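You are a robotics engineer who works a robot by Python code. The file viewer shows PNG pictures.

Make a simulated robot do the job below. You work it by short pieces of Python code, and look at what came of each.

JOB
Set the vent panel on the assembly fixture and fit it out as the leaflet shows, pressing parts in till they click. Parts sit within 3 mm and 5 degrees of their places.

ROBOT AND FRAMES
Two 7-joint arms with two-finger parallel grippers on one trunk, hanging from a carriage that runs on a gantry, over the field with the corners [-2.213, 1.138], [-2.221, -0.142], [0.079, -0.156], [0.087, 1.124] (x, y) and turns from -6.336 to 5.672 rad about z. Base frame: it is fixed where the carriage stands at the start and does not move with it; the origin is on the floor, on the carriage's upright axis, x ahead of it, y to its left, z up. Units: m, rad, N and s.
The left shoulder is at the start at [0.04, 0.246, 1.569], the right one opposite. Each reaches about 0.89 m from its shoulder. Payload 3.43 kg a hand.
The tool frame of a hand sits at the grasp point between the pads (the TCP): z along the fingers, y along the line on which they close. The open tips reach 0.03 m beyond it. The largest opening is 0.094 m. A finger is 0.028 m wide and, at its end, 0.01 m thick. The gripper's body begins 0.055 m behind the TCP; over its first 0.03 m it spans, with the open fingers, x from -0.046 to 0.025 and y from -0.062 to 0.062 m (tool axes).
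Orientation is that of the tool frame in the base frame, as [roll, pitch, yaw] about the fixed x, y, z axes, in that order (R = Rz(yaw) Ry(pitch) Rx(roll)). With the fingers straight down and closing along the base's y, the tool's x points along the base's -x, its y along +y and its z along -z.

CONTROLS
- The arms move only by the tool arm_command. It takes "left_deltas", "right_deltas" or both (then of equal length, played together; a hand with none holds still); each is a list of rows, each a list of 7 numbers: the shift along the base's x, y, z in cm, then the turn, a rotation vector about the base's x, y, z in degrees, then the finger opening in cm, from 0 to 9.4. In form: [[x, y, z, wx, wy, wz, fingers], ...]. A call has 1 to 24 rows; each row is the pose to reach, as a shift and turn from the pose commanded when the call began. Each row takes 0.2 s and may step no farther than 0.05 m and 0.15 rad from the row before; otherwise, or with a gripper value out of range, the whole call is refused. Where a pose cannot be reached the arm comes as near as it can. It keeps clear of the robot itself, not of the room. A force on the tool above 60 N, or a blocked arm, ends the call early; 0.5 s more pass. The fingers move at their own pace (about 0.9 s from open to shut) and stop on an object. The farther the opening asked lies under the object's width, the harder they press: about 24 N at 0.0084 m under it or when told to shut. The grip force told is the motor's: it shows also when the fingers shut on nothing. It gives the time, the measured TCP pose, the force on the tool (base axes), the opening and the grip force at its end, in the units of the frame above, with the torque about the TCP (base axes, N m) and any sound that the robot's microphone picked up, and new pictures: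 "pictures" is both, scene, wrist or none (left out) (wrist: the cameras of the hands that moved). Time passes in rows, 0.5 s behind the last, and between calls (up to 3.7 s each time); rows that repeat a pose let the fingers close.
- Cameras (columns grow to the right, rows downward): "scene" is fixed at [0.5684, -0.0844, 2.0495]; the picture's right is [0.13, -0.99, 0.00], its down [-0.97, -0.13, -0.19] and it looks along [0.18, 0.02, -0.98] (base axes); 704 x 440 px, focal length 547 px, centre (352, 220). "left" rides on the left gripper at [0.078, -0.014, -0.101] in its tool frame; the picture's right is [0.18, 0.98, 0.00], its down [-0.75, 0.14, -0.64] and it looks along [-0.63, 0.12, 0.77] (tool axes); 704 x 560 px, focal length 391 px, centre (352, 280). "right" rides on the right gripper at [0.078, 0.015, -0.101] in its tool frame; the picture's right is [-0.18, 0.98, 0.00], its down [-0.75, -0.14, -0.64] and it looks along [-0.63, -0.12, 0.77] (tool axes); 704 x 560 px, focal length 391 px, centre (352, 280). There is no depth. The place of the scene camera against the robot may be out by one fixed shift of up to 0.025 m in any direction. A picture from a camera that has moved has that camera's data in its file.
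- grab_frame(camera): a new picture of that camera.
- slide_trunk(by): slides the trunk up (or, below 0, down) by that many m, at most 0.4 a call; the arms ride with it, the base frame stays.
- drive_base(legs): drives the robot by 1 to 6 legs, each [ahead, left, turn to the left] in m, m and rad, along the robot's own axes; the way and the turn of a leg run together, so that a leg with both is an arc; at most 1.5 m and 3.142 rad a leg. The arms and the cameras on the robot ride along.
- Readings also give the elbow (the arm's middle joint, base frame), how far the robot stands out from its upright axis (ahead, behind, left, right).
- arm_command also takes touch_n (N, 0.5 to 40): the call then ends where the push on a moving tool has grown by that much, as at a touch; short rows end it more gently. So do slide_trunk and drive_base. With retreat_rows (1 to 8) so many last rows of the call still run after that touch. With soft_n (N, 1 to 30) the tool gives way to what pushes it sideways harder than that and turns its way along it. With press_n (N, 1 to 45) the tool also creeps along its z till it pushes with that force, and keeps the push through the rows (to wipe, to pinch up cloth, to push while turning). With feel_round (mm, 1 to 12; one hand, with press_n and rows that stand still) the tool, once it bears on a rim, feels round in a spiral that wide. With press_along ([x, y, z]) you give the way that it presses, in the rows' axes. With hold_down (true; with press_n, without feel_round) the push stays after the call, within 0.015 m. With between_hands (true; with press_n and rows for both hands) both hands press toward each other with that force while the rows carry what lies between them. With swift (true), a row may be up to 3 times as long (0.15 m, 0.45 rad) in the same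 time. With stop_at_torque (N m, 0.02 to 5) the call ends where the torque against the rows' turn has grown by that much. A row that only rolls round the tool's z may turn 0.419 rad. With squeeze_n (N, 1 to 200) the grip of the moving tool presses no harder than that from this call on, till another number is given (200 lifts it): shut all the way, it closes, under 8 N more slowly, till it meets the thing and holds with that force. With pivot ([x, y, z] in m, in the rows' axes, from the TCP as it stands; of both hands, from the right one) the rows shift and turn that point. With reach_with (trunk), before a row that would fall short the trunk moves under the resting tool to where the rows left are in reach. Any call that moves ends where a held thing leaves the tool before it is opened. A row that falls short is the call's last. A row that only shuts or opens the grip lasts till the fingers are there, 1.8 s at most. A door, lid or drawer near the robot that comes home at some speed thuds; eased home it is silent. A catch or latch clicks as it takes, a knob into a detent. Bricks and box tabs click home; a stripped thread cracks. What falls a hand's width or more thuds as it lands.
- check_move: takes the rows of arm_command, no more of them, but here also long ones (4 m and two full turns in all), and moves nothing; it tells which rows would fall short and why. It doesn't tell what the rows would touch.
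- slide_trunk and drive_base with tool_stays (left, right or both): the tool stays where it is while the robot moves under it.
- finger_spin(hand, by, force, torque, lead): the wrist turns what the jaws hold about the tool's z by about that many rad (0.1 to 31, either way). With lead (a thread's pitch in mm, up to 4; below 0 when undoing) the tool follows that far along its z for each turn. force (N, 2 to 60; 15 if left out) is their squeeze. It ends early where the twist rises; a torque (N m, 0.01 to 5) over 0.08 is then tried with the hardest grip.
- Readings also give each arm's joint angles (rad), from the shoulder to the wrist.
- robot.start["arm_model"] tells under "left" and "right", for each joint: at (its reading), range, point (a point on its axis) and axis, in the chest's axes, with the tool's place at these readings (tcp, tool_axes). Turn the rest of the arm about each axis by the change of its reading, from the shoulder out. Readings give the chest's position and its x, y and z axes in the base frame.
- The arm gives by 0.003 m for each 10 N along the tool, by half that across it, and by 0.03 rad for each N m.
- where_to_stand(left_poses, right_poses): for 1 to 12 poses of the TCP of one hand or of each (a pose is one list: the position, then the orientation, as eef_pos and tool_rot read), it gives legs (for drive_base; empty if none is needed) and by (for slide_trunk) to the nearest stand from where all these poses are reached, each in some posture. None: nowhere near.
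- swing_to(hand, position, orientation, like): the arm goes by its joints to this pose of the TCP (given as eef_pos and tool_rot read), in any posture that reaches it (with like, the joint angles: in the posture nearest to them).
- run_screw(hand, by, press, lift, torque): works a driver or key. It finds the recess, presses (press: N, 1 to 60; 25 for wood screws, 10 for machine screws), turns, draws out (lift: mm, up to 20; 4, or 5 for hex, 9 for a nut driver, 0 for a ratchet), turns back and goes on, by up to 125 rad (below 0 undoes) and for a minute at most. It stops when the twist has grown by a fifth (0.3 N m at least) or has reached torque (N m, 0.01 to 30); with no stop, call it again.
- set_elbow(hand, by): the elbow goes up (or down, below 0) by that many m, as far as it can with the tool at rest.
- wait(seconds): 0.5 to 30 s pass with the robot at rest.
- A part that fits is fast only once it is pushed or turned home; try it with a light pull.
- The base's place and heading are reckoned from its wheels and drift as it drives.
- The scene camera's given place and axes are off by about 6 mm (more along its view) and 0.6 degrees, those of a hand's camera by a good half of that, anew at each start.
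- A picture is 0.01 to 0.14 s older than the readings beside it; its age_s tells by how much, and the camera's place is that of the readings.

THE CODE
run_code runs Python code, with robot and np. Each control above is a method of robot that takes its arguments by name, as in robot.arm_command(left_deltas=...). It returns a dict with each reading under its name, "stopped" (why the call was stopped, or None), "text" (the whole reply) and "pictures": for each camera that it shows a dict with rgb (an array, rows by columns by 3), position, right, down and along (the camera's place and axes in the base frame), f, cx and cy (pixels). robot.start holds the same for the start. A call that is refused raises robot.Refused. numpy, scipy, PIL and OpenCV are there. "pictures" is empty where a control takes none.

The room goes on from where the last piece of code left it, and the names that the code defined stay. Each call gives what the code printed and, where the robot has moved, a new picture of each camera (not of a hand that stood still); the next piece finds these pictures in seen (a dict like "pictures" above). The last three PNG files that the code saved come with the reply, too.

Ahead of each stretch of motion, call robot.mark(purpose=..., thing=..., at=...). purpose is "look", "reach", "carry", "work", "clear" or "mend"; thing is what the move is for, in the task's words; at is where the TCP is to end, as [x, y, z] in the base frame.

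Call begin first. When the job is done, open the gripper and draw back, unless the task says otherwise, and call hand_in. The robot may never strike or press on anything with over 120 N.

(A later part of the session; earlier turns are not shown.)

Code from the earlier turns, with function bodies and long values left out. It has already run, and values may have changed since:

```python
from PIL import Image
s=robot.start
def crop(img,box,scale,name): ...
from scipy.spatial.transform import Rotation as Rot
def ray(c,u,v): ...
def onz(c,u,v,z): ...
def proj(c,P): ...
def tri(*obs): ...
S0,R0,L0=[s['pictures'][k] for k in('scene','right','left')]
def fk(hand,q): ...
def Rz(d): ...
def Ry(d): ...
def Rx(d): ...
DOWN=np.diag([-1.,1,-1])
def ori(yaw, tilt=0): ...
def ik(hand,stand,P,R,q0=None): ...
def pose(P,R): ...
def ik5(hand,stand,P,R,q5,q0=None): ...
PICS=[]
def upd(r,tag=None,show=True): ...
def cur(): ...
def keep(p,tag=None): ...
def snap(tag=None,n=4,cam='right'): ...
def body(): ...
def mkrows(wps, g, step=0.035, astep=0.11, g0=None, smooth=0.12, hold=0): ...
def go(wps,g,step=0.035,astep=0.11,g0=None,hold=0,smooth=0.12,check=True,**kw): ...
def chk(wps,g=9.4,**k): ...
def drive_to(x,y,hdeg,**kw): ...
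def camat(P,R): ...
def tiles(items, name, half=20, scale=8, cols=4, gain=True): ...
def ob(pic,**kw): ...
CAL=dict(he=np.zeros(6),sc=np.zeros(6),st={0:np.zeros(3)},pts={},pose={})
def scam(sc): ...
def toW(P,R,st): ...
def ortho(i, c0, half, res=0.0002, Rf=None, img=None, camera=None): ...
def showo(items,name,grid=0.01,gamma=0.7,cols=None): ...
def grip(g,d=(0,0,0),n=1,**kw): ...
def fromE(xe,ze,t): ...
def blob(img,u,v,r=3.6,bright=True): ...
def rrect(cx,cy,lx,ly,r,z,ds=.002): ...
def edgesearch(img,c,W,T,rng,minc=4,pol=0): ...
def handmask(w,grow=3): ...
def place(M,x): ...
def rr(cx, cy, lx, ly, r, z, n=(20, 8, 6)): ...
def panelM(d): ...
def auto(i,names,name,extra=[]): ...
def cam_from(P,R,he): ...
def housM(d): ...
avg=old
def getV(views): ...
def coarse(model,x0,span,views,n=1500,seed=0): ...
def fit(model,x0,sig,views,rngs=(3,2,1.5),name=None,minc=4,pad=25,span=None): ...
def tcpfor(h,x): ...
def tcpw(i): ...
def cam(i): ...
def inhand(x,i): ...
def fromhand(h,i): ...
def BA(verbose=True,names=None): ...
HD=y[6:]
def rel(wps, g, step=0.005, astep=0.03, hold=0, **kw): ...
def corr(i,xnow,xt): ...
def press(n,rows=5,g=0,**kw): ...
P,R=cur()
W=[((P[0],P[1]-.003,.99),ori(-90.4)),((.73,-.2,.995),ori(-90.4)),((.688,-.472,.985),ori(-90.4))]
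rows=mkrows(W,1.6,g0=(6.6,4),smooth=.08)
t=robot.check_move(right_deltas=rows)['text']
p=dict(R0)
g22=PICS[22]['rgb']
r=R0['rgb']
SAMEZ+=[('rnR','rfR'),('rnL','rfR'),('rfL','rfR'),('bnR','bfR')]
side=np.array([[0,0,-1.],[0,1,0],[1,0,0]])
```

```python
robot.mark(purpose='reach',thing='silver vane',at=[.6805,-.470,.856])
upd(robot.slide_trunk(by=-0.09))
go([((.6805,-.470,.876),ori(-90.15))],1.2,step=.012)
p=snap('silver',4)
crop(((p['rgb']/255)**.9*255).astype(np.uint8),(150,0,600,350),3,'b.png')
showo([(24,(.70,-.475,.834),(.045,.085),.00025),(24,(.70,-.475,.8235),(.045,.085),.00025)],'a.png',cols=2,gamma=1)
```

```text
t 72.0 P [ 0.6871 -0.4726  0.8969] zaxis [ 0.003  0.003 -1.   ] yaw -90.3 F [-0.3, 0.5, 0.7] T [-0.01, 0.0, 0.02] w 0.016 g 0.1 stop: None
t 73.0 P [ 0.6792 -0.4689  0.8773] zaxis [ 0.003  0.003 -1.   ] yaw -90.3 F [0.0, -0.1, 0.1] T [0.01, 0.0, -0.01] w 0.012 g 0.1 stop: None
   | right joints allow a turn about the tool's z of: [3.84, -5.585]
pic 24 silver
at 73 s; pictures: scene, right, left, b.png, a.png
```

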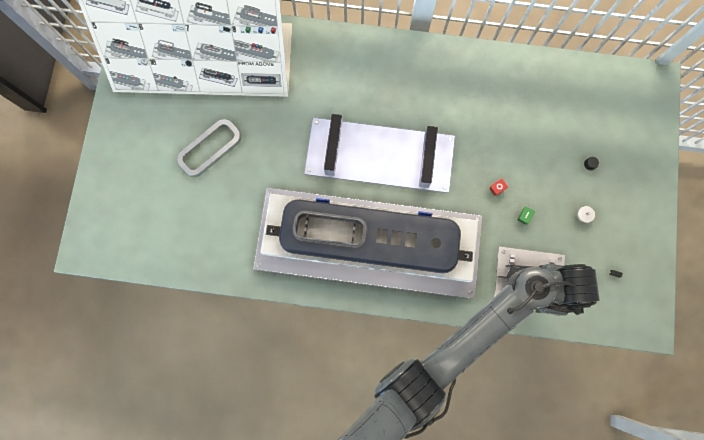

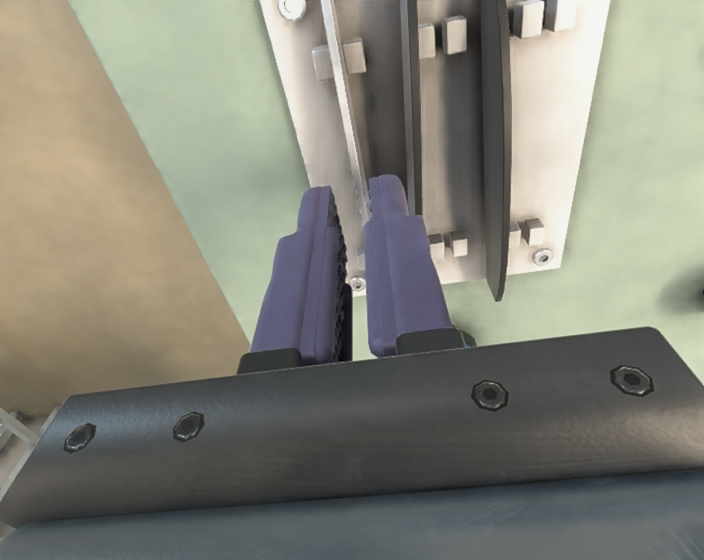

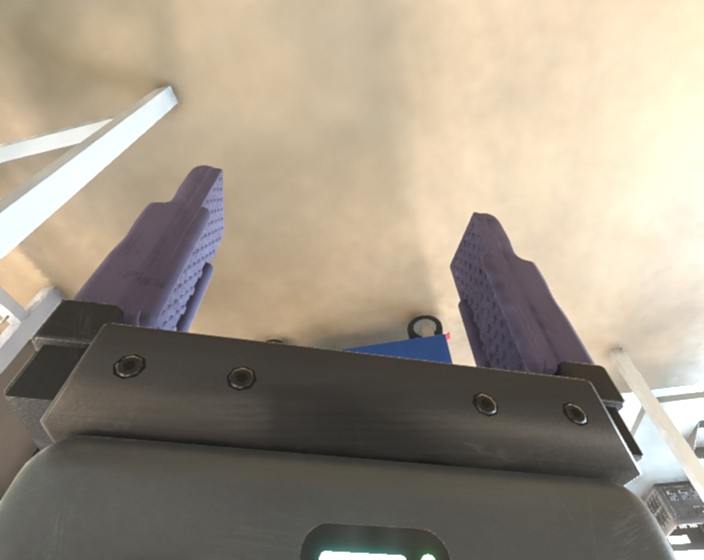

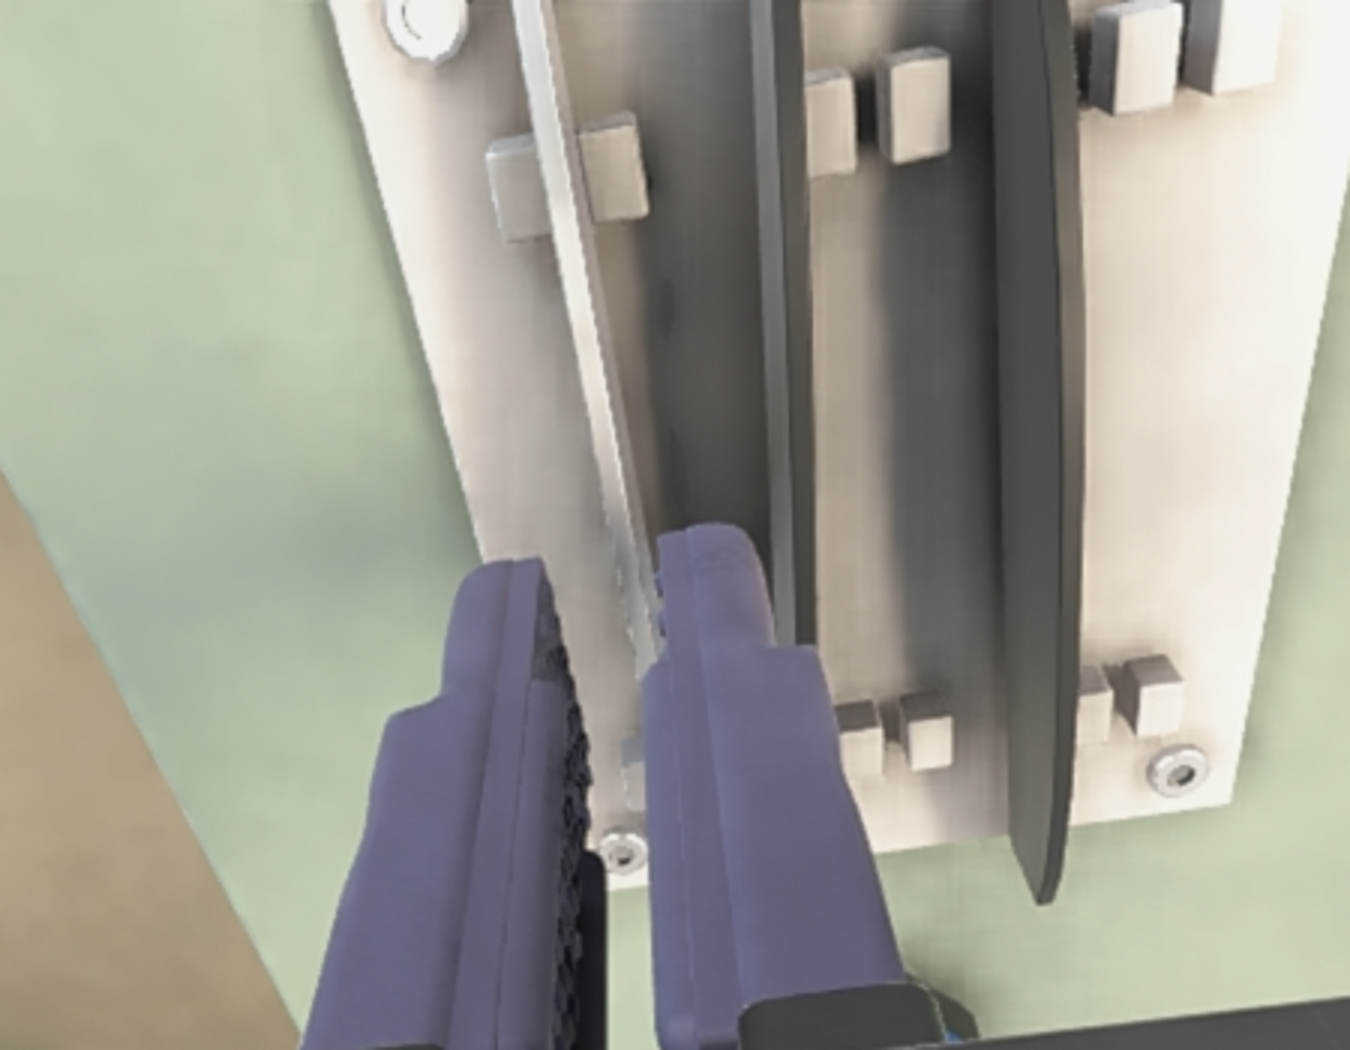

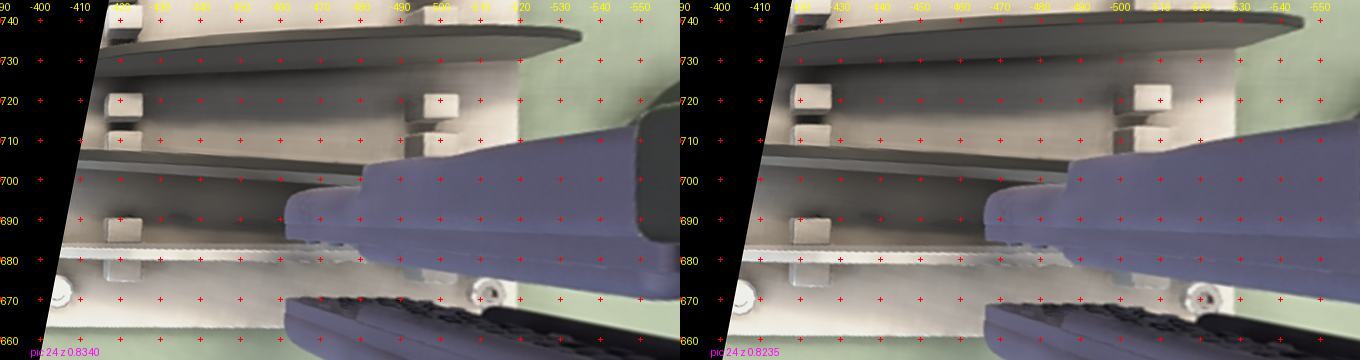

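```python
def vaneM(x,d,c,both=False):
    L,th,he_,hm=d
    Ro=Rot.from_euler('xyz',x[3:6],degrees=True).as_matrix();cl=Ro.T@(c['position']-x[:3]);sg=np.sign(cl[1])
    u=np.linspace(-.48,.48,40)*L;z=he_+(hm-he_)*(1-(2*u/L)**2);dz=-(hm-he_)*8*u/L**2;o=np.ones_like(u)
    M=[np.c_[u,-sg*th/2*o,z,o,0*o,dz],np.c_[u,sg*th/2*o,0*o,o,0*o,0*o]]
    if both: M.append(np.c_[u,sg*th/2*o,z,o,0*o,dz])
    for e in(1,-1):
        zz=np.linspace(.15,.85,6)*he_;o=np.ones(6);s2=-sg if e*cl[0]>L/2 else sg
        M.append(np.c_[e*L/2*o,s2*th/2*o,zz,0*o,0*o,o])
        M.append(np.c_[e*L/2*o,np.linspace(-.2,.2,6)*th,he_*o,0*o,o,0*o])
    return place(np.concatenate(M),x)
tiles([(PICS[24]['rgb'],560,267,'rfR'),(PICS[24]['rgb'],543,258,'rsfR'),(PICS[24]['rgb'],357,285,'rsnR')],'c.png',half=10,scale=14)
x=fit(lambda x,c:vaneM(x,x[6:],c),[.7365,-.480,.8052,0,0,-87.3,.131,.003,.0175,.028],[.003,.003,.001,.1,.1,2,.003,.0005,.003,.003],[22,23,24],rngs=(4,3,2,1.5),name='a.png')
```

```text
fit [  0.7366  -0.479    0.8067   0.0011  -0.0139 -87.6954   0.1324   0.0032
   0.0177   0.0273] n 246 med|e| 0.31 sd [0.0001 0.0003 0.0003 0.0991 0.0963 0.059  0.0005 0.0001 0.0004 0.0005]
at 73 s; pictures: c.png, a.png
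```

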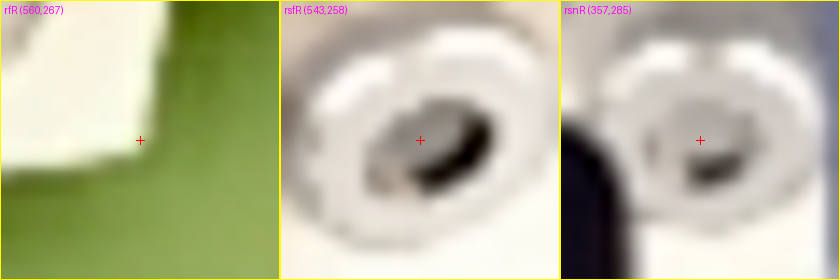

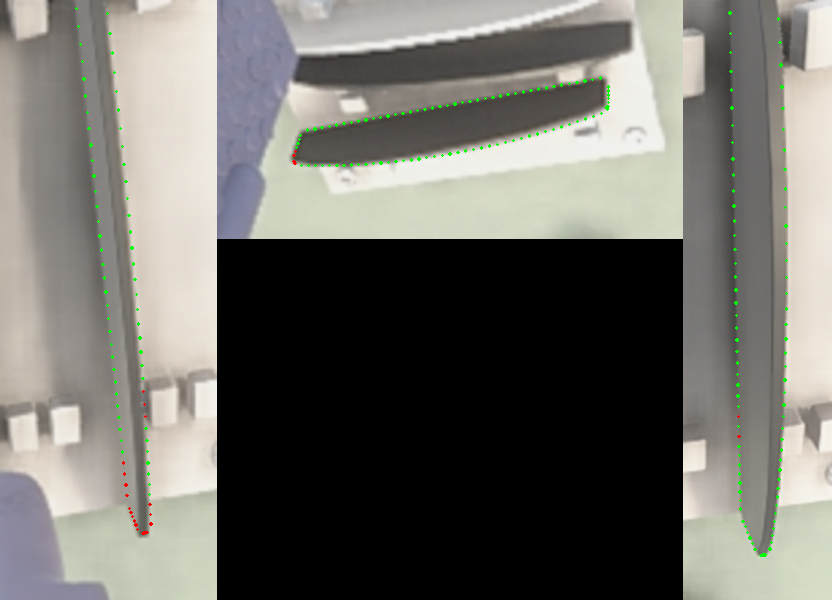

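```python
ob(24,rfR=(560.4,267.9),rsfR=(543.6,258.5),rsnR=(357.3,285.5));ob(22,rsnR=(344.8,190.9),rsfR=(476.7,167.9))
SAMEZ+=[('rsnR','rsfR')]
BA(names=['rnR','rfR']);print(CAL['pose'][22],CAL['pose'][24])
x=fit(lambda x,c:vaneM(x,x[6:],c),x,[.003,.003,.001,.1,.1,2,.003,.0005,.003,.003],[22,23,24],rngs=(3,2,1.5))
VANE=x[6:];D2=x[:6]
SV=fit(lambda x,c:vaneM(x,VANE,c,True),[.6808,-.4703,D2[2],0,0,-90.2],[.003,.003,.0002,1,.1,2],[22,23,24],rngs=(2,1.5,1.5))
D1=fit(lambda x,c:vaneM(x,VANE,c,True),[.7037,-.4625,D2[2],0,0,-93.7],[.003,.003,.0002,.1,.1,2],[22,23,24],rngs=(2,1.5,1.5),name='a.png')
print(tcpw(24)[0])
```

```text
he [-0.0058 -0.0027  0.0065  0.0001  0.0033  0.0006] sc [-0.0009 -0.0047 -0.008   0.0033  0.0021 -0.0031] fg [-0.0003  0.0006 -0.0002] st [[-0.0021 -0.0001 -0.0001]] cost 37.6
{0: 0.08, 2: 0.16, 3: 0.14, 4: 0.13, 5: 0.12, 7: 0.22, 12: 0.14, 13: 0.04, 18: 0.08, 19: 0.16, 22: 0.03, 23: 0.09, 24: 0.04, 'S': 0.17, 'F': 0.53}
rnR [ 0.6565 -0.5449  0.8058]
rfR [ 0.7767 -0.5456  0.8058]
[-0.0001  0.0002 -0.0002  0.0004  0.0001  0.0001] [-0.0002 -0.0004  0.0002 -0.0003 -0.     -0.0004]
fit [  0.7365  -0.479    0.8069   0.0065  -0.045  -87.7171   0.133    0.0032
   0.0177   0.0272] n 247 med|e| 0.16 sd [0.0001 0.0002 0.0003 0.099  0.0956 0.0545 0.0004 0.0001 0.0004 0.0004]
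fit [  0.681   -0.4698   0.8073   0.1139   0.0046 -90.1679] n 256 med|e| 0.32 sd [0.0001 0.0002 0.0001 0.1581 0.0947 0.0574]
fit [  0.7036  -0.464    0.8071   0.0783  -0.0348 -93.4408] n 237 med|e| 0.36 sd [0.0001 0.0002 0.0002 0.0849 0.0965 0.0759]
[ 0.679  -0.4693  0.8775]
at 73 s; pictures: a.png
```

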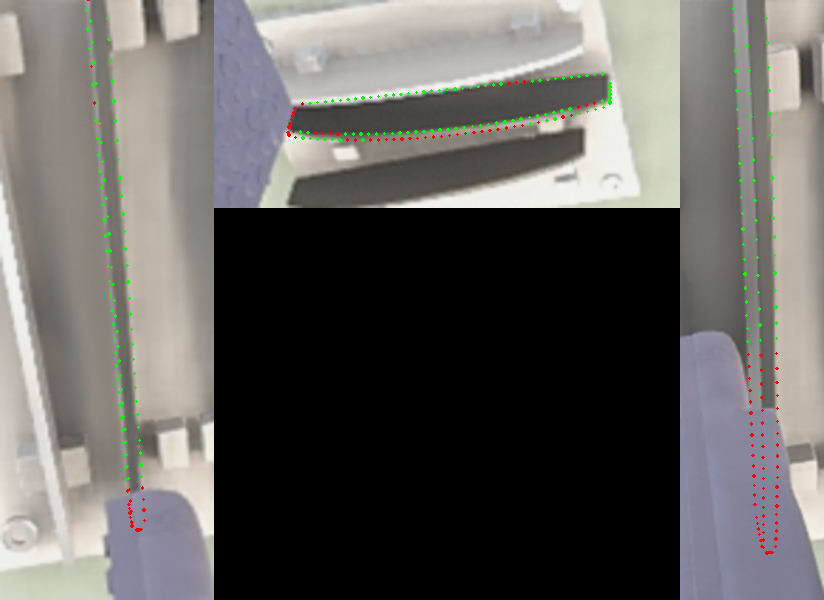

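```python
rel([([.0018,-.0005,-.007],[0,0,.1]),([.0018,-.0005,-.0215],[0,0,.1])],1.2,step=.007)
p=snap('atsilver',4)
showo([(25,(.69,-.475,.834),(.03,.085),.00015)],'a.png',cols=1,gamma=1)
```

```text
t 74.4 P [ 0.6834 -0.4694  0.855 ] zaxis [-0.006  0.002 -1.   ] yaw -90.1 F [0.2, -0.6, -0.8] T [-0.05, -0.03, 0.03] w 0.012 g 0.1 stop: None
   | right joints allow a turn about the tool's z of: [3.665, -5.585]
pic 25 atsilver
at 74 s; pictures: scene, right, a.png
```

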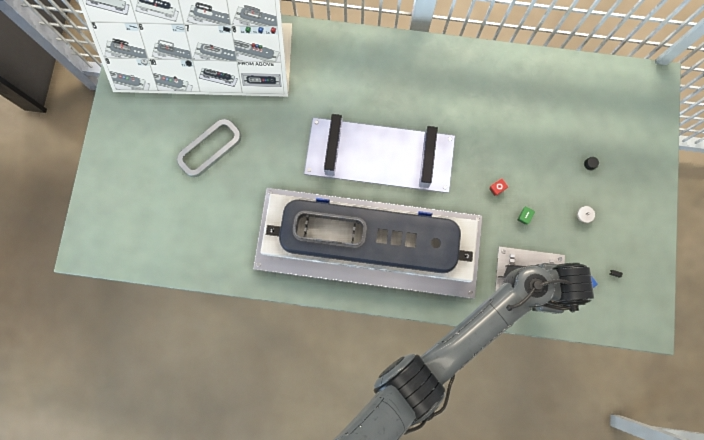

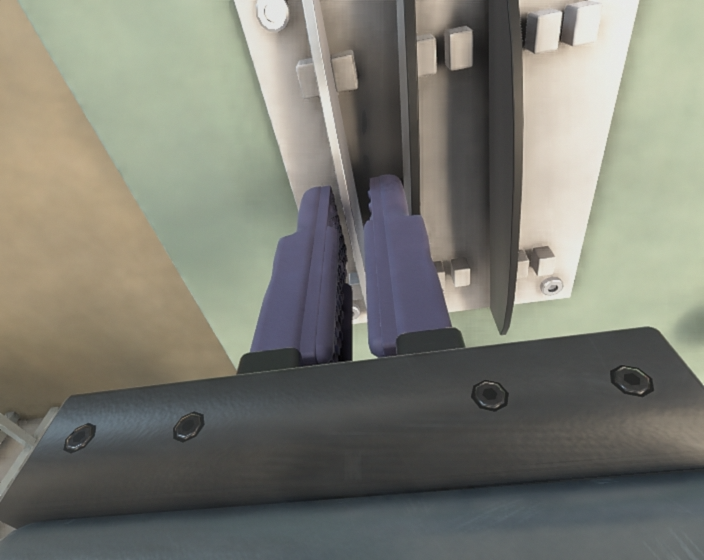

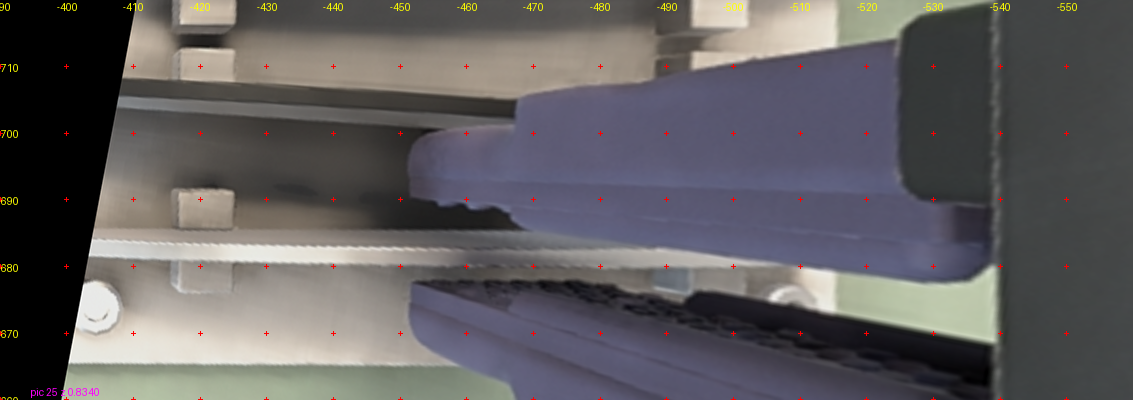

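```python
grip(0,d=(-.0013,0,0),n=2)
p=snap('silvergrip',4)
showo([(26,(.69,-.475,.834),(.03,.085),.00015)],'a.png',cols=1,gamma=1)
```

```text
t 75.1 P [ 0.6815 -0.4708  0.8544] zaxis [-0.006  0.002 -1.   ] yaw -90.1 F [-0.5, 0.2, -0.6] T [-0.02, 0.0, -0.02] w 0.002 g 24.1 stop: None
   | right joints allow a turn about the tool's z of: [3.665, -5.585]
pic 26 silvergrip
at 75 s; pictures: scene, right, a.png
```

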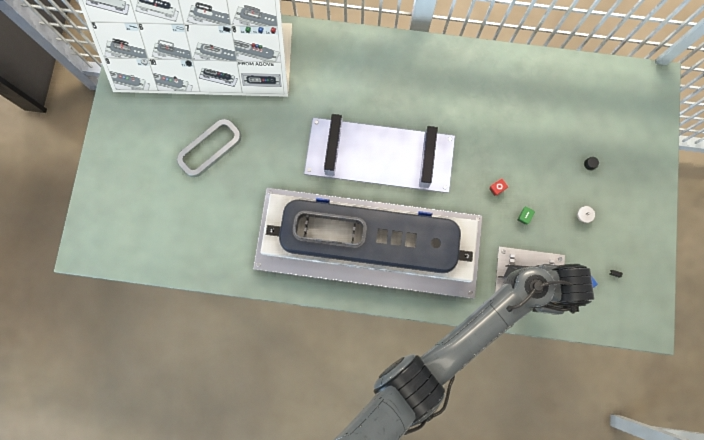

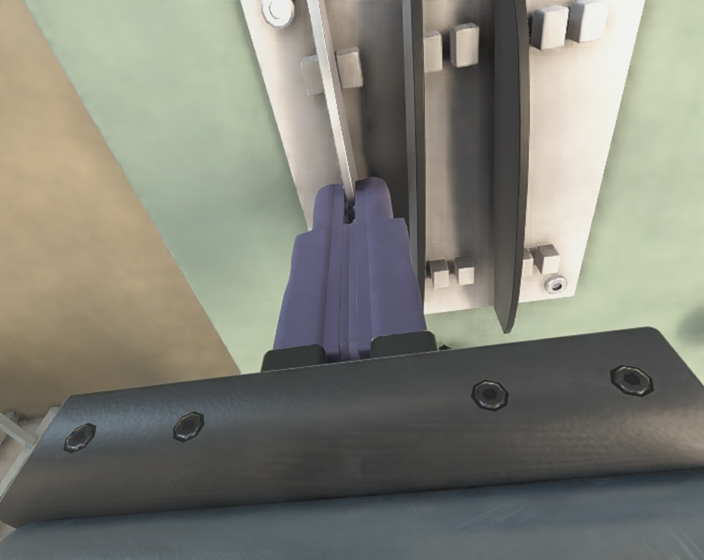

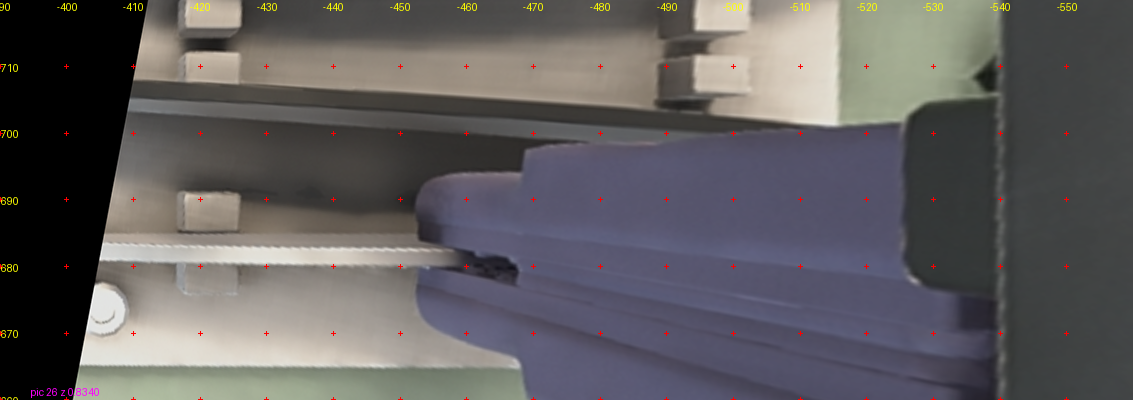

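```python
d2=fit(lambda x,c:vaneM(x,VANE,c),D2,[.002,.002,.001,.2,.2,1],[26],rngs=(4,3,2,1.5))
sv=SV.copy();sv[:3]+=d2[:3]-D2[:3];hv=inhand(sv,26);print(hv)
robot.mark(purpose='carry',thing='silver vane',at=[.7497,-.0165,.953])
upd(robot.slide_trunk(by=0.14))
W=[((.7497,-.06,.994),ori(-90.4)),((.7497,-.017,.980),ori(-90.4))]
rows=mkrows(W,0);t=robot.check_move(right_deltas=rows)['text'];print(len(rows),t)
if 'every row' in t:
    upd(robot.arm_command(right_deltas=rows));body()
    p=snap('silverhover',4)
    HO=fit(lambda x,c:place(housM(HD),x),[.7497,-.0163,.9265,0,0,-90.4],[.003]*3+[.2,.2,1],[27],span=[.003,.003,.002,0,0,1],name='a.png')
```

```text
fit [  0.7363  -0.4779   0.8071  -0.0839  -0.0432 -87.8194] n 85 med|e| 0.14 sd [0.0002 0.0007 0.0006 0.1531 0.1983 0.0711]
(array([ 0.0021, -0.0004,  0.0468]), array([[-1.    , -0.0011,  0.0019],
       [-0.0011,  1.    , -0.0076],
       [-0.0019, -0.0076, -1.    ]]))
t 77.4 P [ 0.681  -0.4693  0.9949] zaxis [-0.006  0.002 -1.   ] yaw -90.1 F [-0.4, 0.1, -0.6] T [-0.02, -0.02, -0.02] w 0.002 g 23.9 stop: None
18 every row is in reach
t 81.4 P [ 0.7495 -0.0184  0.9798] zaxis [ 0.003 -0.002 -1.   ] yaw -90.2 F [0.6, -0.2, -0.7] T [0.03, -0.01, -0.03] w 0.002 g 23.9 stop: None
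   | right joints allow a turn about the tool's z of: [2.443, -5.585]
q [0.021, 0.232, 0.82, 1.477, 1.002, -1.737, 0.899] elbow [0.4194, -0.0573, 1.1622] base [0.0759, 0.0169, 1.154] chest [0.0745, 0.0192, 1.4843]
pic 27 silverhover
fit [  0.7502  -0.0163   0.9276   0.059   -0.0464 -90.2948] n 114 med|e| 0.09 sd [0.     0.0002 0.0002 0.1661 0.1757 0.066 ]
at 81 s; pictures: scene, right, left, a.png
```

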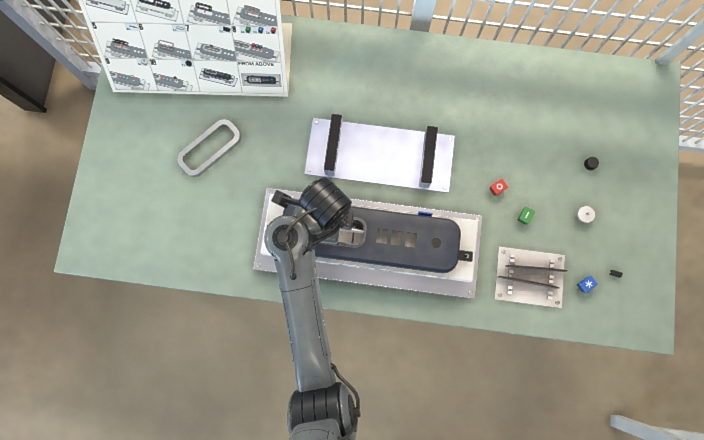

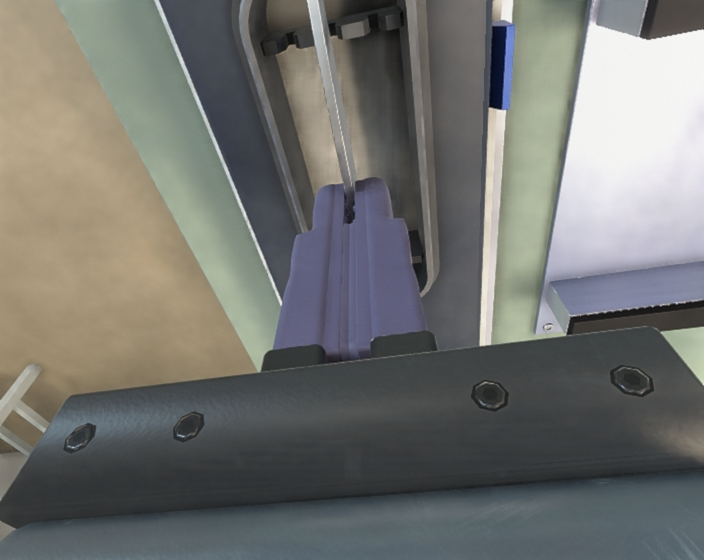

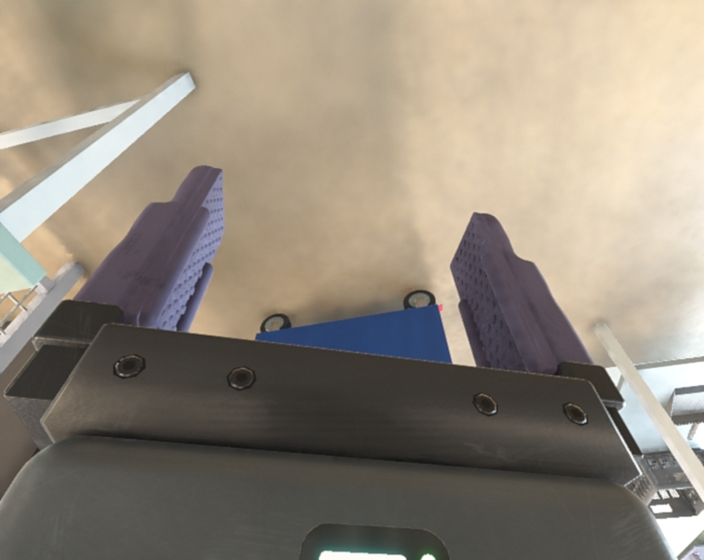

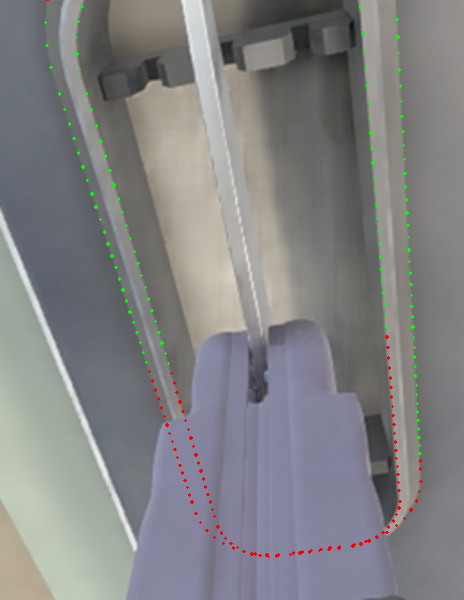

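```python
hv=(np.array([.0021,0,.0468]),DOWN.copy())
v=fit(lambda x,c:vaneM(x,VANE,c,True),fromhand(hv,27),[.001,.0001,.0003,.3,.1,1],[27],rngs=(2,1.5,1.5))
d,rv=corr(27,v,np.r_[HO[:2],HO[2]-.0213,0,0,HO[5]]);rv[:2]=0
rel([([d[0],d[1],-.006],rv),([d[0],d[1],d[2]-.003],rv)],0,step=.004,touch_n=6)
p=snap('silverin',4)
```

```text
fit [  0.7495  -0.0164   0.9329  -0.0076  -0.1186 -90.1882] n 39 med|e| 0.32 sd [0.0001 0.0001 0.0003 0.1724 0.1    0.1655]
corr [ 0.0007 -0.     -0.0267] [ 0.1186 -0.0081 -0.1066]
t 84.1 P [ 0.7513 -0.0175  0.9549] zaxis [ 0.005 -0.003 -1.   ] yaw -90.4 F [-0.4, -0.6, 1.9] T [0.05, 0.03, 0.02] w 0.002 g 24.2 stop: stopped in row 11 (right hand): the force on the tool changed by as much as was asked; the commanded pose now lies on the row's line, as far along as the tool got
   | right joints allow a turn about the tool's z of: [2.618, -5.934]
   | stopped in row 11 (right hand): the force on the tool changed by as much as was asked; the commanded pose now lies on the row's line, as far along as the tool got
pic 28 silverin
at 84 s; pictures: scene, right
```

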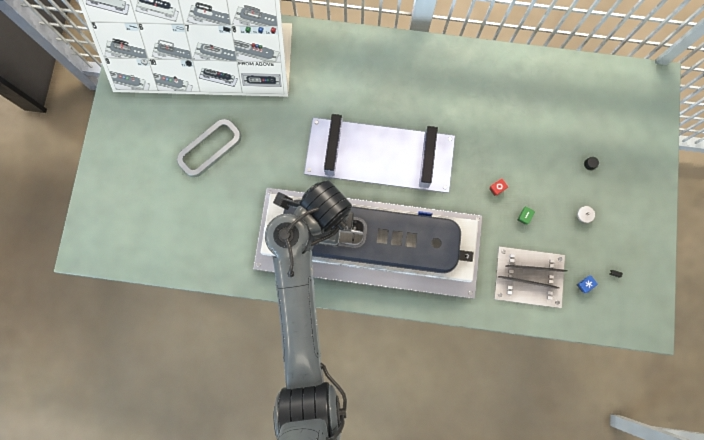

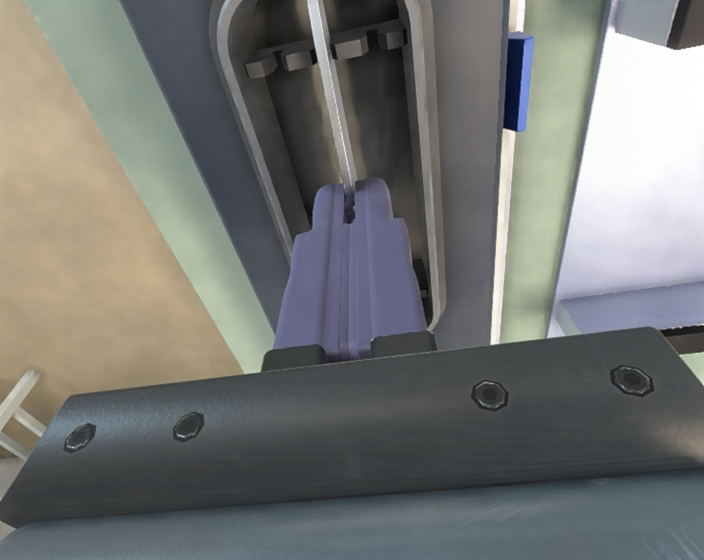

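```python
robot.mark(purpose='work',thing='silver vane',at=[.7505,-.018,.953])
press(15,rows=6)
p=snap('silverpressed',4)
HO=fit(lambda x,c:place(housM(HD),x),HO,[.003]*3+[.2,.2,1],[29],span=[.003,.003,.002,0,0,1])
```

```text
t 85.5 P [ 0.7516 -0.0175  0.9547] zaxis [-0.002  0.002 -1.   ] yaw -90.4 F [-6.3, -2.2, 15.2] T [0.07, 0.24, 0.03] w 0.002 g 24.5 stop: None
   | right_mean force: [-6.21, -1.5, 14.43]
   | right joints allow a turn about the tool's z of: [2.618, -5.934]
pic 29 silverpressed
fit [  0.7506  -0.0169   0.9262   0.1434  -0.0801 -90.165 ] n 106 med|e| 0.11 sd [0.     0.0001 0.0001 0.159  0.1674 0.0641]
at 86 s; pictures: scene
```

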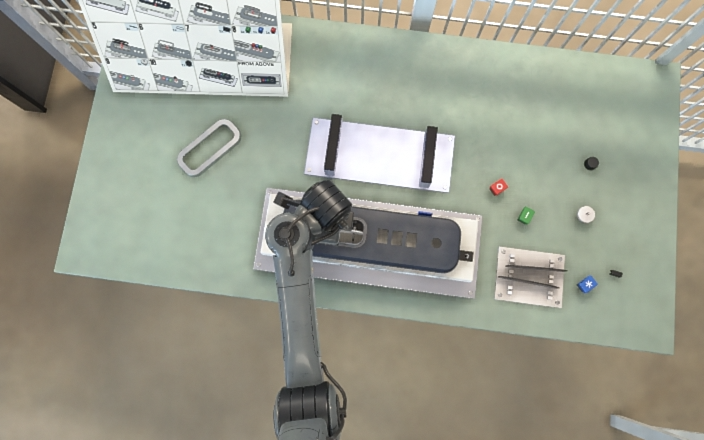

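```python
upd(robot.arm_command(right_deltas=[[-.08,-.02,0,0,0,0,0]]+[[-.15,-.04,0,0,0,0,0]]*6,press_n=27))
p=snap('silverpressed2',4)
HO=fit(lambda x,c:place(housM(HD),x),HO,[.003]*3+[.2,.2,1],[30],span=[.003,.003,.002,0,0,1])
im=np.concatenate([PICS[i]['rgb'][0:240,220:440] for i in(27,28,29,30)],1)
Image.fromarray(((im/255)**.7*255).astype(np.uint8)).resize((1760,480),Image.BICUBIC).save('a.png')
```

```text
t 87.1 P [ 0.7518 -0.0175  0.9546] zaxis [-0.004  0.002 -1.   ] yaw -90.4 F [-10.3, -2.1, 27.1] T [0.07, 0.35, 0.06] w 0.002 g 24.4 stop: None
   | right_mean force: [-9.21, -1.54, 26.48]
   | right joints allow a turn about the tool's z of: [2.618, -5.934]
pic 30 silverpressed2
fit [  0.7506  -0.017    0.9262   0.1625  -0.101  -90.1634] n 106 med|e| 0.12 sd [0.     0.0001 0.0001 0.1583 0.1671 0.0655]
at 87 s; pictures: scene, a.png
```

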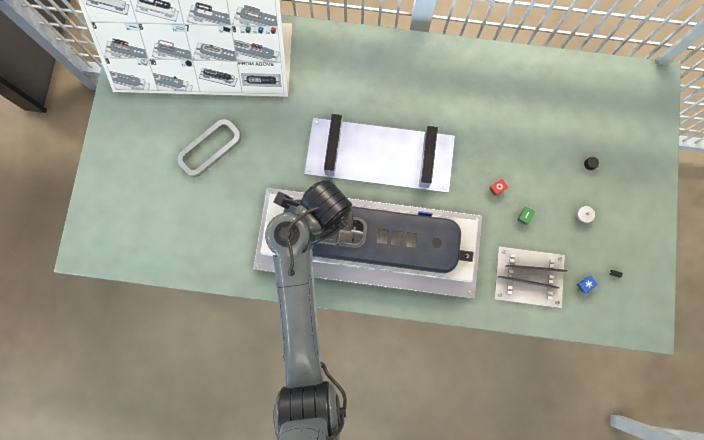

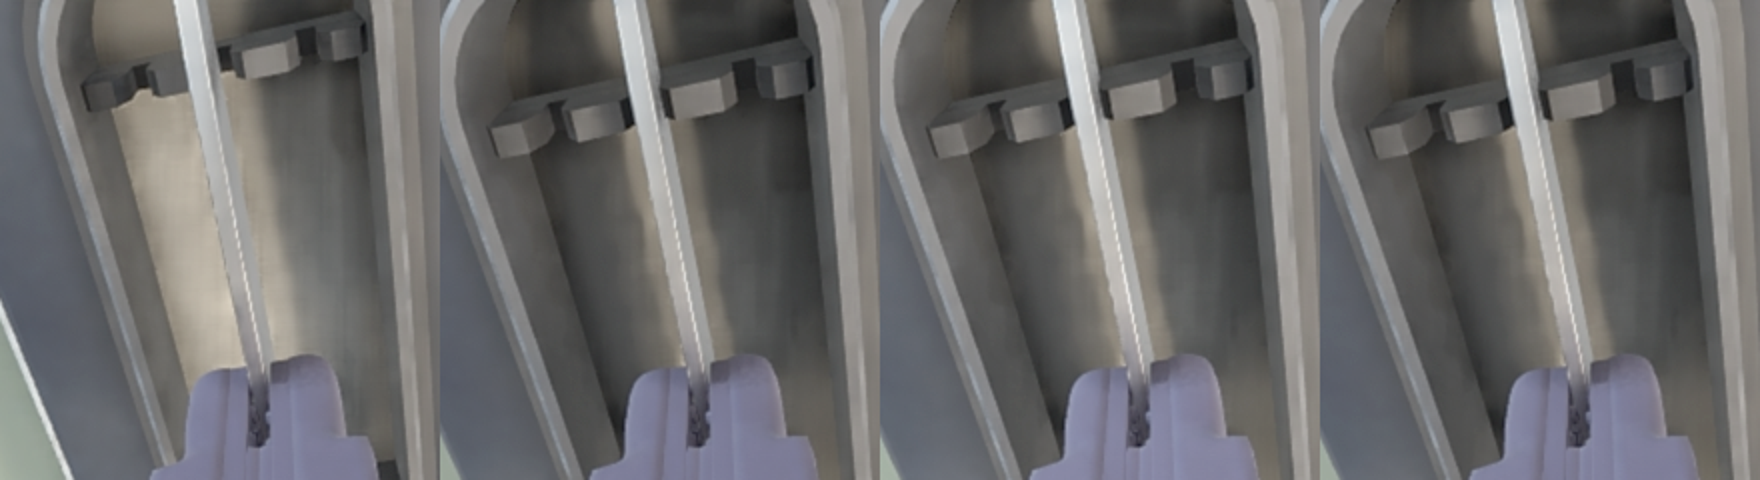

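```python
robot.mark(purpose='clear',thing='silver vane',at=[.745,-.02,.985])
upd(robot.arm_command(right_deltas=[[.05,.02,.4,0,0,0,0],[.1,.03,.8,0,0,0,0],[.1,.03,.8,0,0,0,.65]]))
P,R=cur()
go([(P+[0,0,.016],R),(P+[-.012,-.004,.03],R)],1.2,step=.014,smooth=.06)
p=snap('silverlook',6)
HO=fit(lambda x,c:place(housM(HD),x),HO,[.003]*3+[.2,.2,1],[31],span=[.003,.003,.002,0,0,1])
crop(((p['rgb']/255)**.6*255).astype(np.uint8),(220,0,520,350),4,'a.png')
```

```text
t 88.3 P [ 0.7504 -0.0177  0.9532] zaxis [-0.001  0.002 -1.   ] yaw -90.4 F [-0.2, 0.3, -0.6] T [0.02, -0.05, -0.01] w 0.0058 g 0.0 stop: None
   | right joints allow a turn about the tool's z of: [2.618, -5.934]
t 89.8 P [ 0.7382 -0.0214  0.9829] zaxis [ 0.003  0.001 -1.   ] yaw -90.5 F [0.3, -0.8, 0.0] T [0.0, -0.01, 0.0] w 0.0119 g 0.0 stop: None
   | right joints allow a turn about the tool's z of: [2.269, -5.585]
pic 31 silverlook
fit [  0.7506  -0.0167   0.9269   0.1977  -0.087  -90.3018] n 120 med|e| 0.12 sd [0.     0.0004 0.0002 0.1659 0.1761 0.0676]
at 90 s; pictures: scene, right, a.png
```

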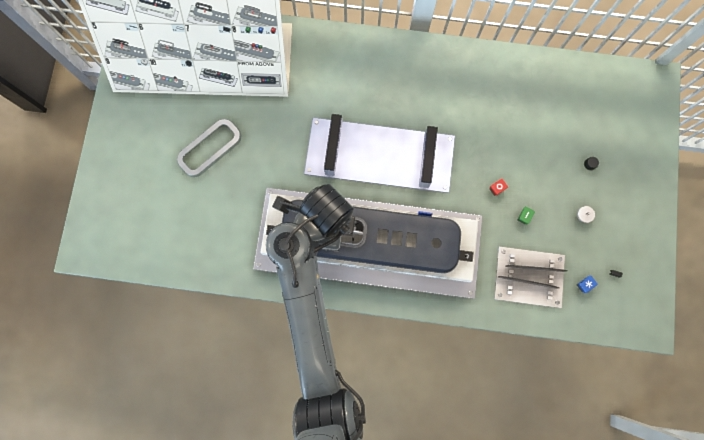

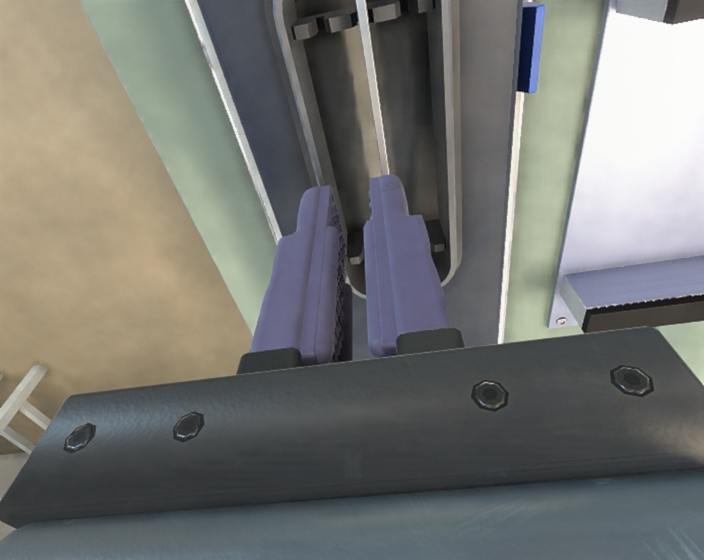

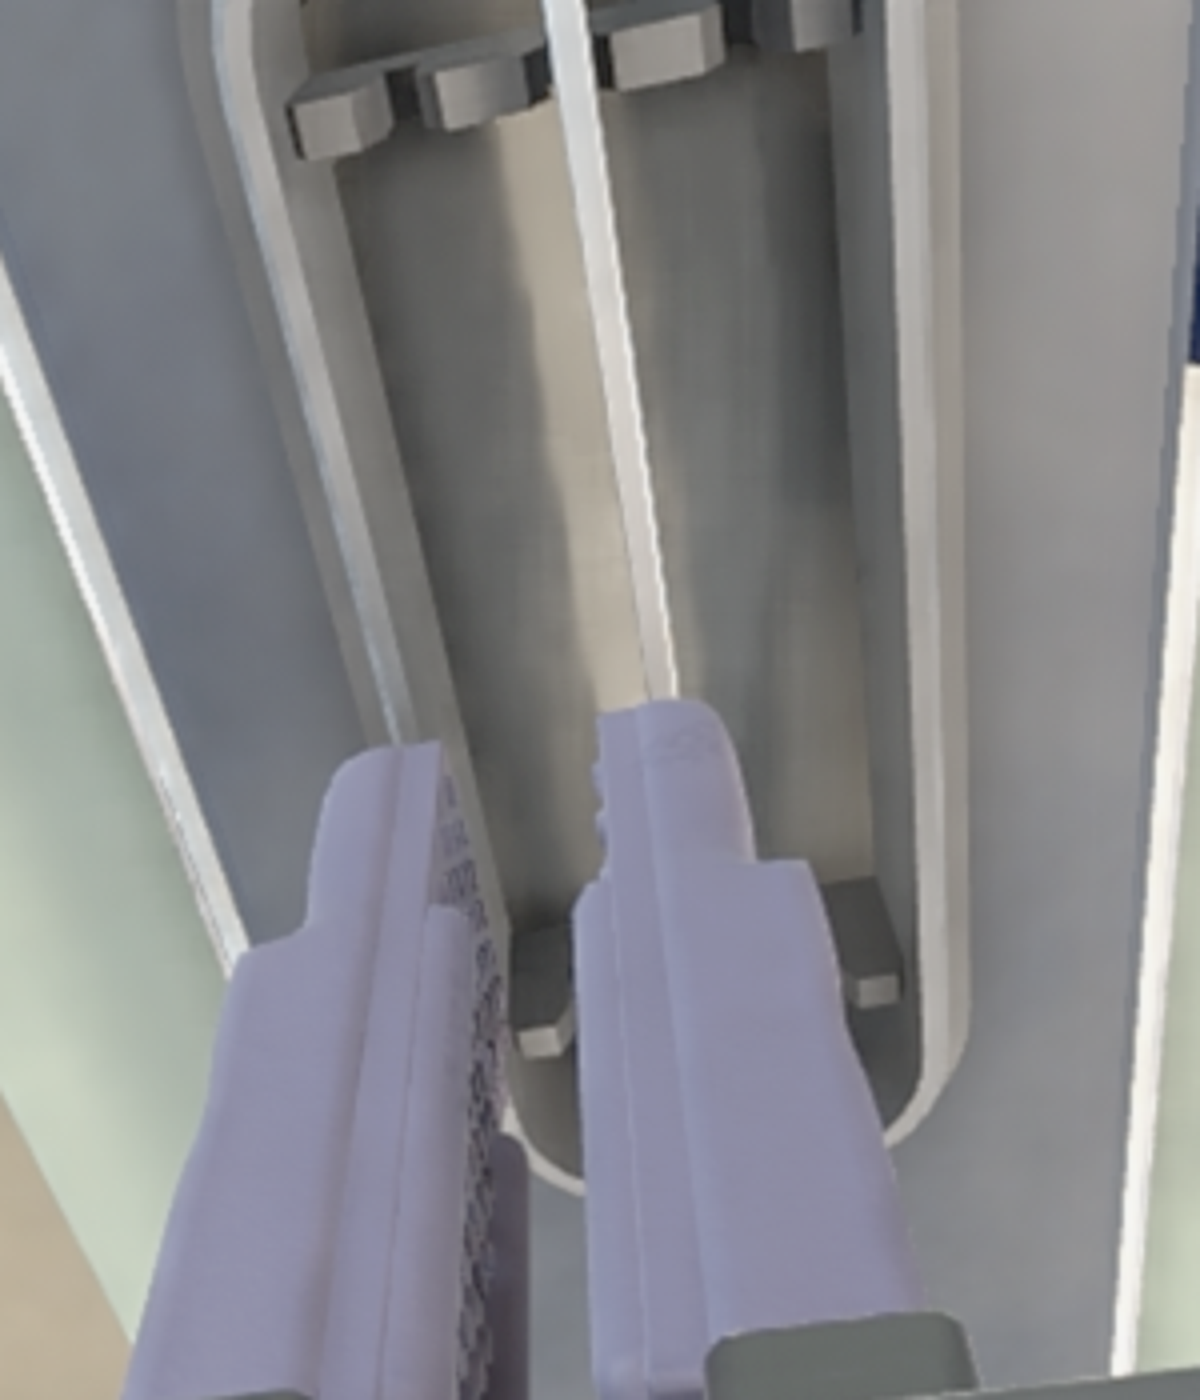

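```python
robot.mark(purpose='reach',thing='dark vane',at=[.7036,-.464,.858])
go([((.7036,-.464,.992),ori(-93.4))],1.2)
upd(robot.slide_trunk(by=-0.114));body()
p=snap('dark1',4);i=len(PICS)-1
d2=fit(lambda x,c:vaneM(x,VANE,c),D2,[.002,.002,.001,.2,.2,1],[i],rngs=(4,3,2,1.5),span=[.002,.002,0,0,0,.5])
d1=fit(lambda x,c:vaneM(x,VANE,c,True),D1+d2-D2,[.002,.0002,.0002,.2,.2,1],[i],rngs=(3,2,1.5),name='a.png')
sc=snap(cam='scene');old=avg;avg=sc['rgb']
showo([('S',(.75,-.016,.9255),(.04,.09),.00015)],'b.png');avg=old
```

```text
t 93.6 P [ 0.7032 -0.4629  0.9936] zaxis [ 0.001 -0.005 -1.   ] yaw -93.3 F [-0.3, 0.1, 0.1] T [0.02, -0.01, -0.01] w 0.0119 g 0.0 stop: None
   | right joints allow a turn about the tool's z of: [3.491, -5.76]
t 95.5 P [ 0.7038 -0.4628  0.8799] zaxis [ 0.001 -0.005 -1.   ] yaw -93.3 F [-0.1, -0.1, -0.9] T [0.02, -0.01, -0.01] w 0.0119 g 0.1 stop: None
q [-0.218, 0.59, 1.99, 0.911, 0.592, -1.522, 0.278] elbow [0.4824, -0.192, 1.1166] base [0.0759, 0.0169, 1.154] chest [0.074, 0.0185, 1.3714]
pic 32 dark1
fit [  0.7366  -0.478    0.8064   0.1386  -0.1068 -87.6883] n 53 med|e| 0.19 sd [0.0001 0.0002 0.001  0.1479 0.1985 0.1254]
fit [  0.7036  -0.4629   0.8066   0.2037  -0.1125 -93.6972] n 71 med|e| 0.42 sd [0.0001 0.0002 0.0002 0.1505 0.1999 0.0935]
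at 96 s; pictures: scene, right, left, a.png, b.png
```

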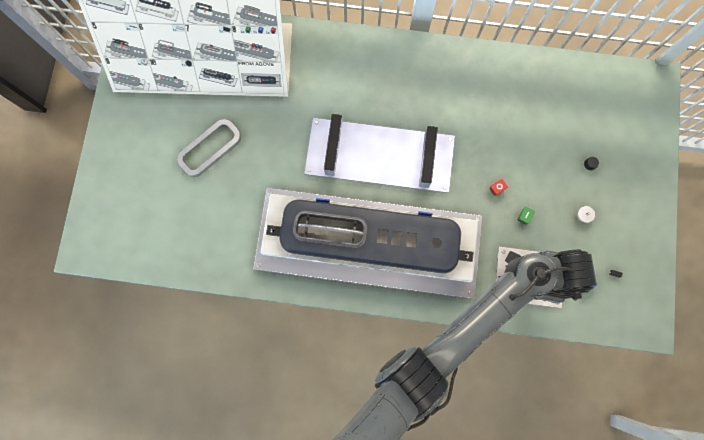

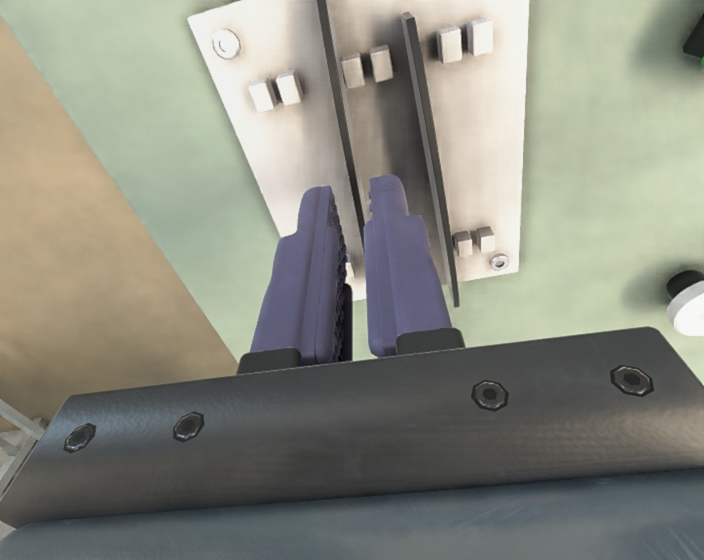

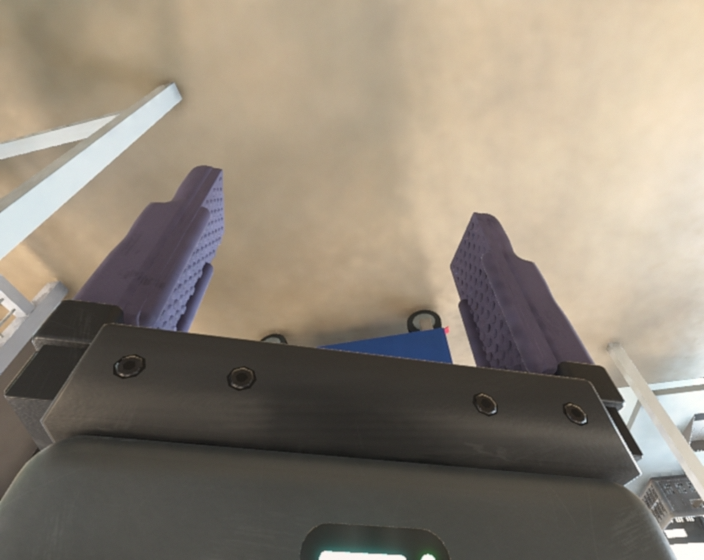

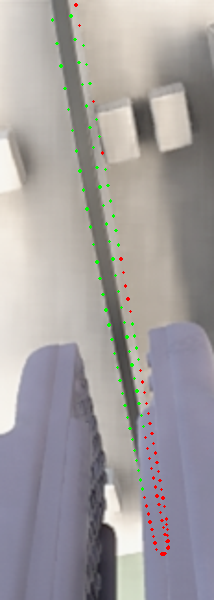

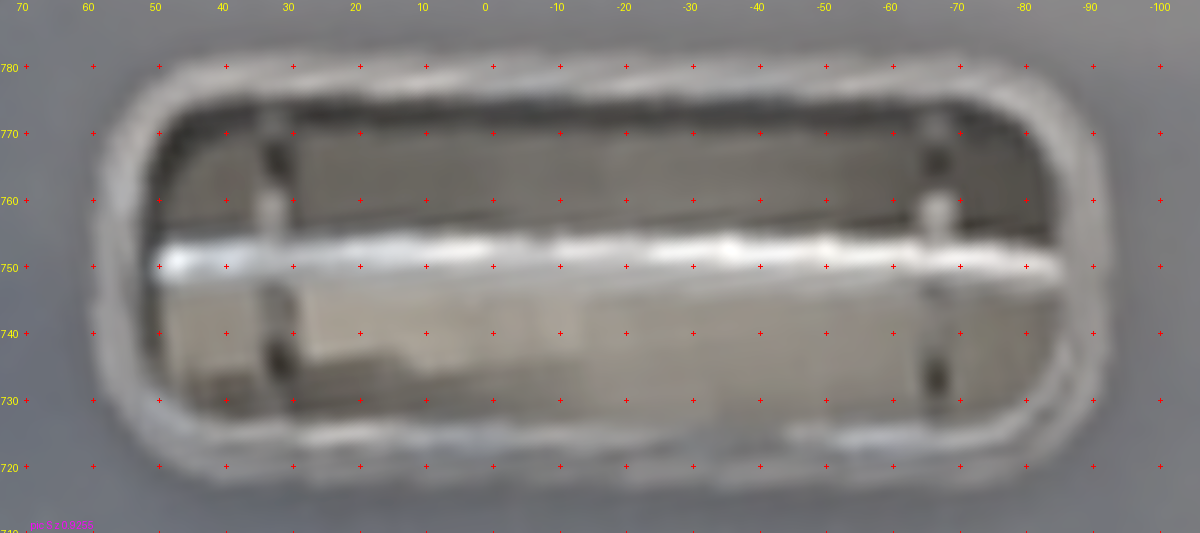

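```python
showo([(32,(.722,-.472,.8242),(.025,.085),.00012),(22,(.722,-.472,.8242),(.025,.085),.00012),('S',(.722,-.472,.8242),(.025,.085),.00012)],'a.png',cols=1,gamma=.9)
tiles(auto(32,['rnL','rfR','rsfR'],'')+auto(26,['rfR','rsfR'],''),'c.png',half=10,scale=14,cols=5)
```

```text
32 rnL 184.4 19.2
32 rfR 518.9 273.2
32 rsfR 500.3 265.2
26 rfR 575.7 296.7
26 rsfR 557.8 287.2
at 96 s; pictures: a.png, c.png
```

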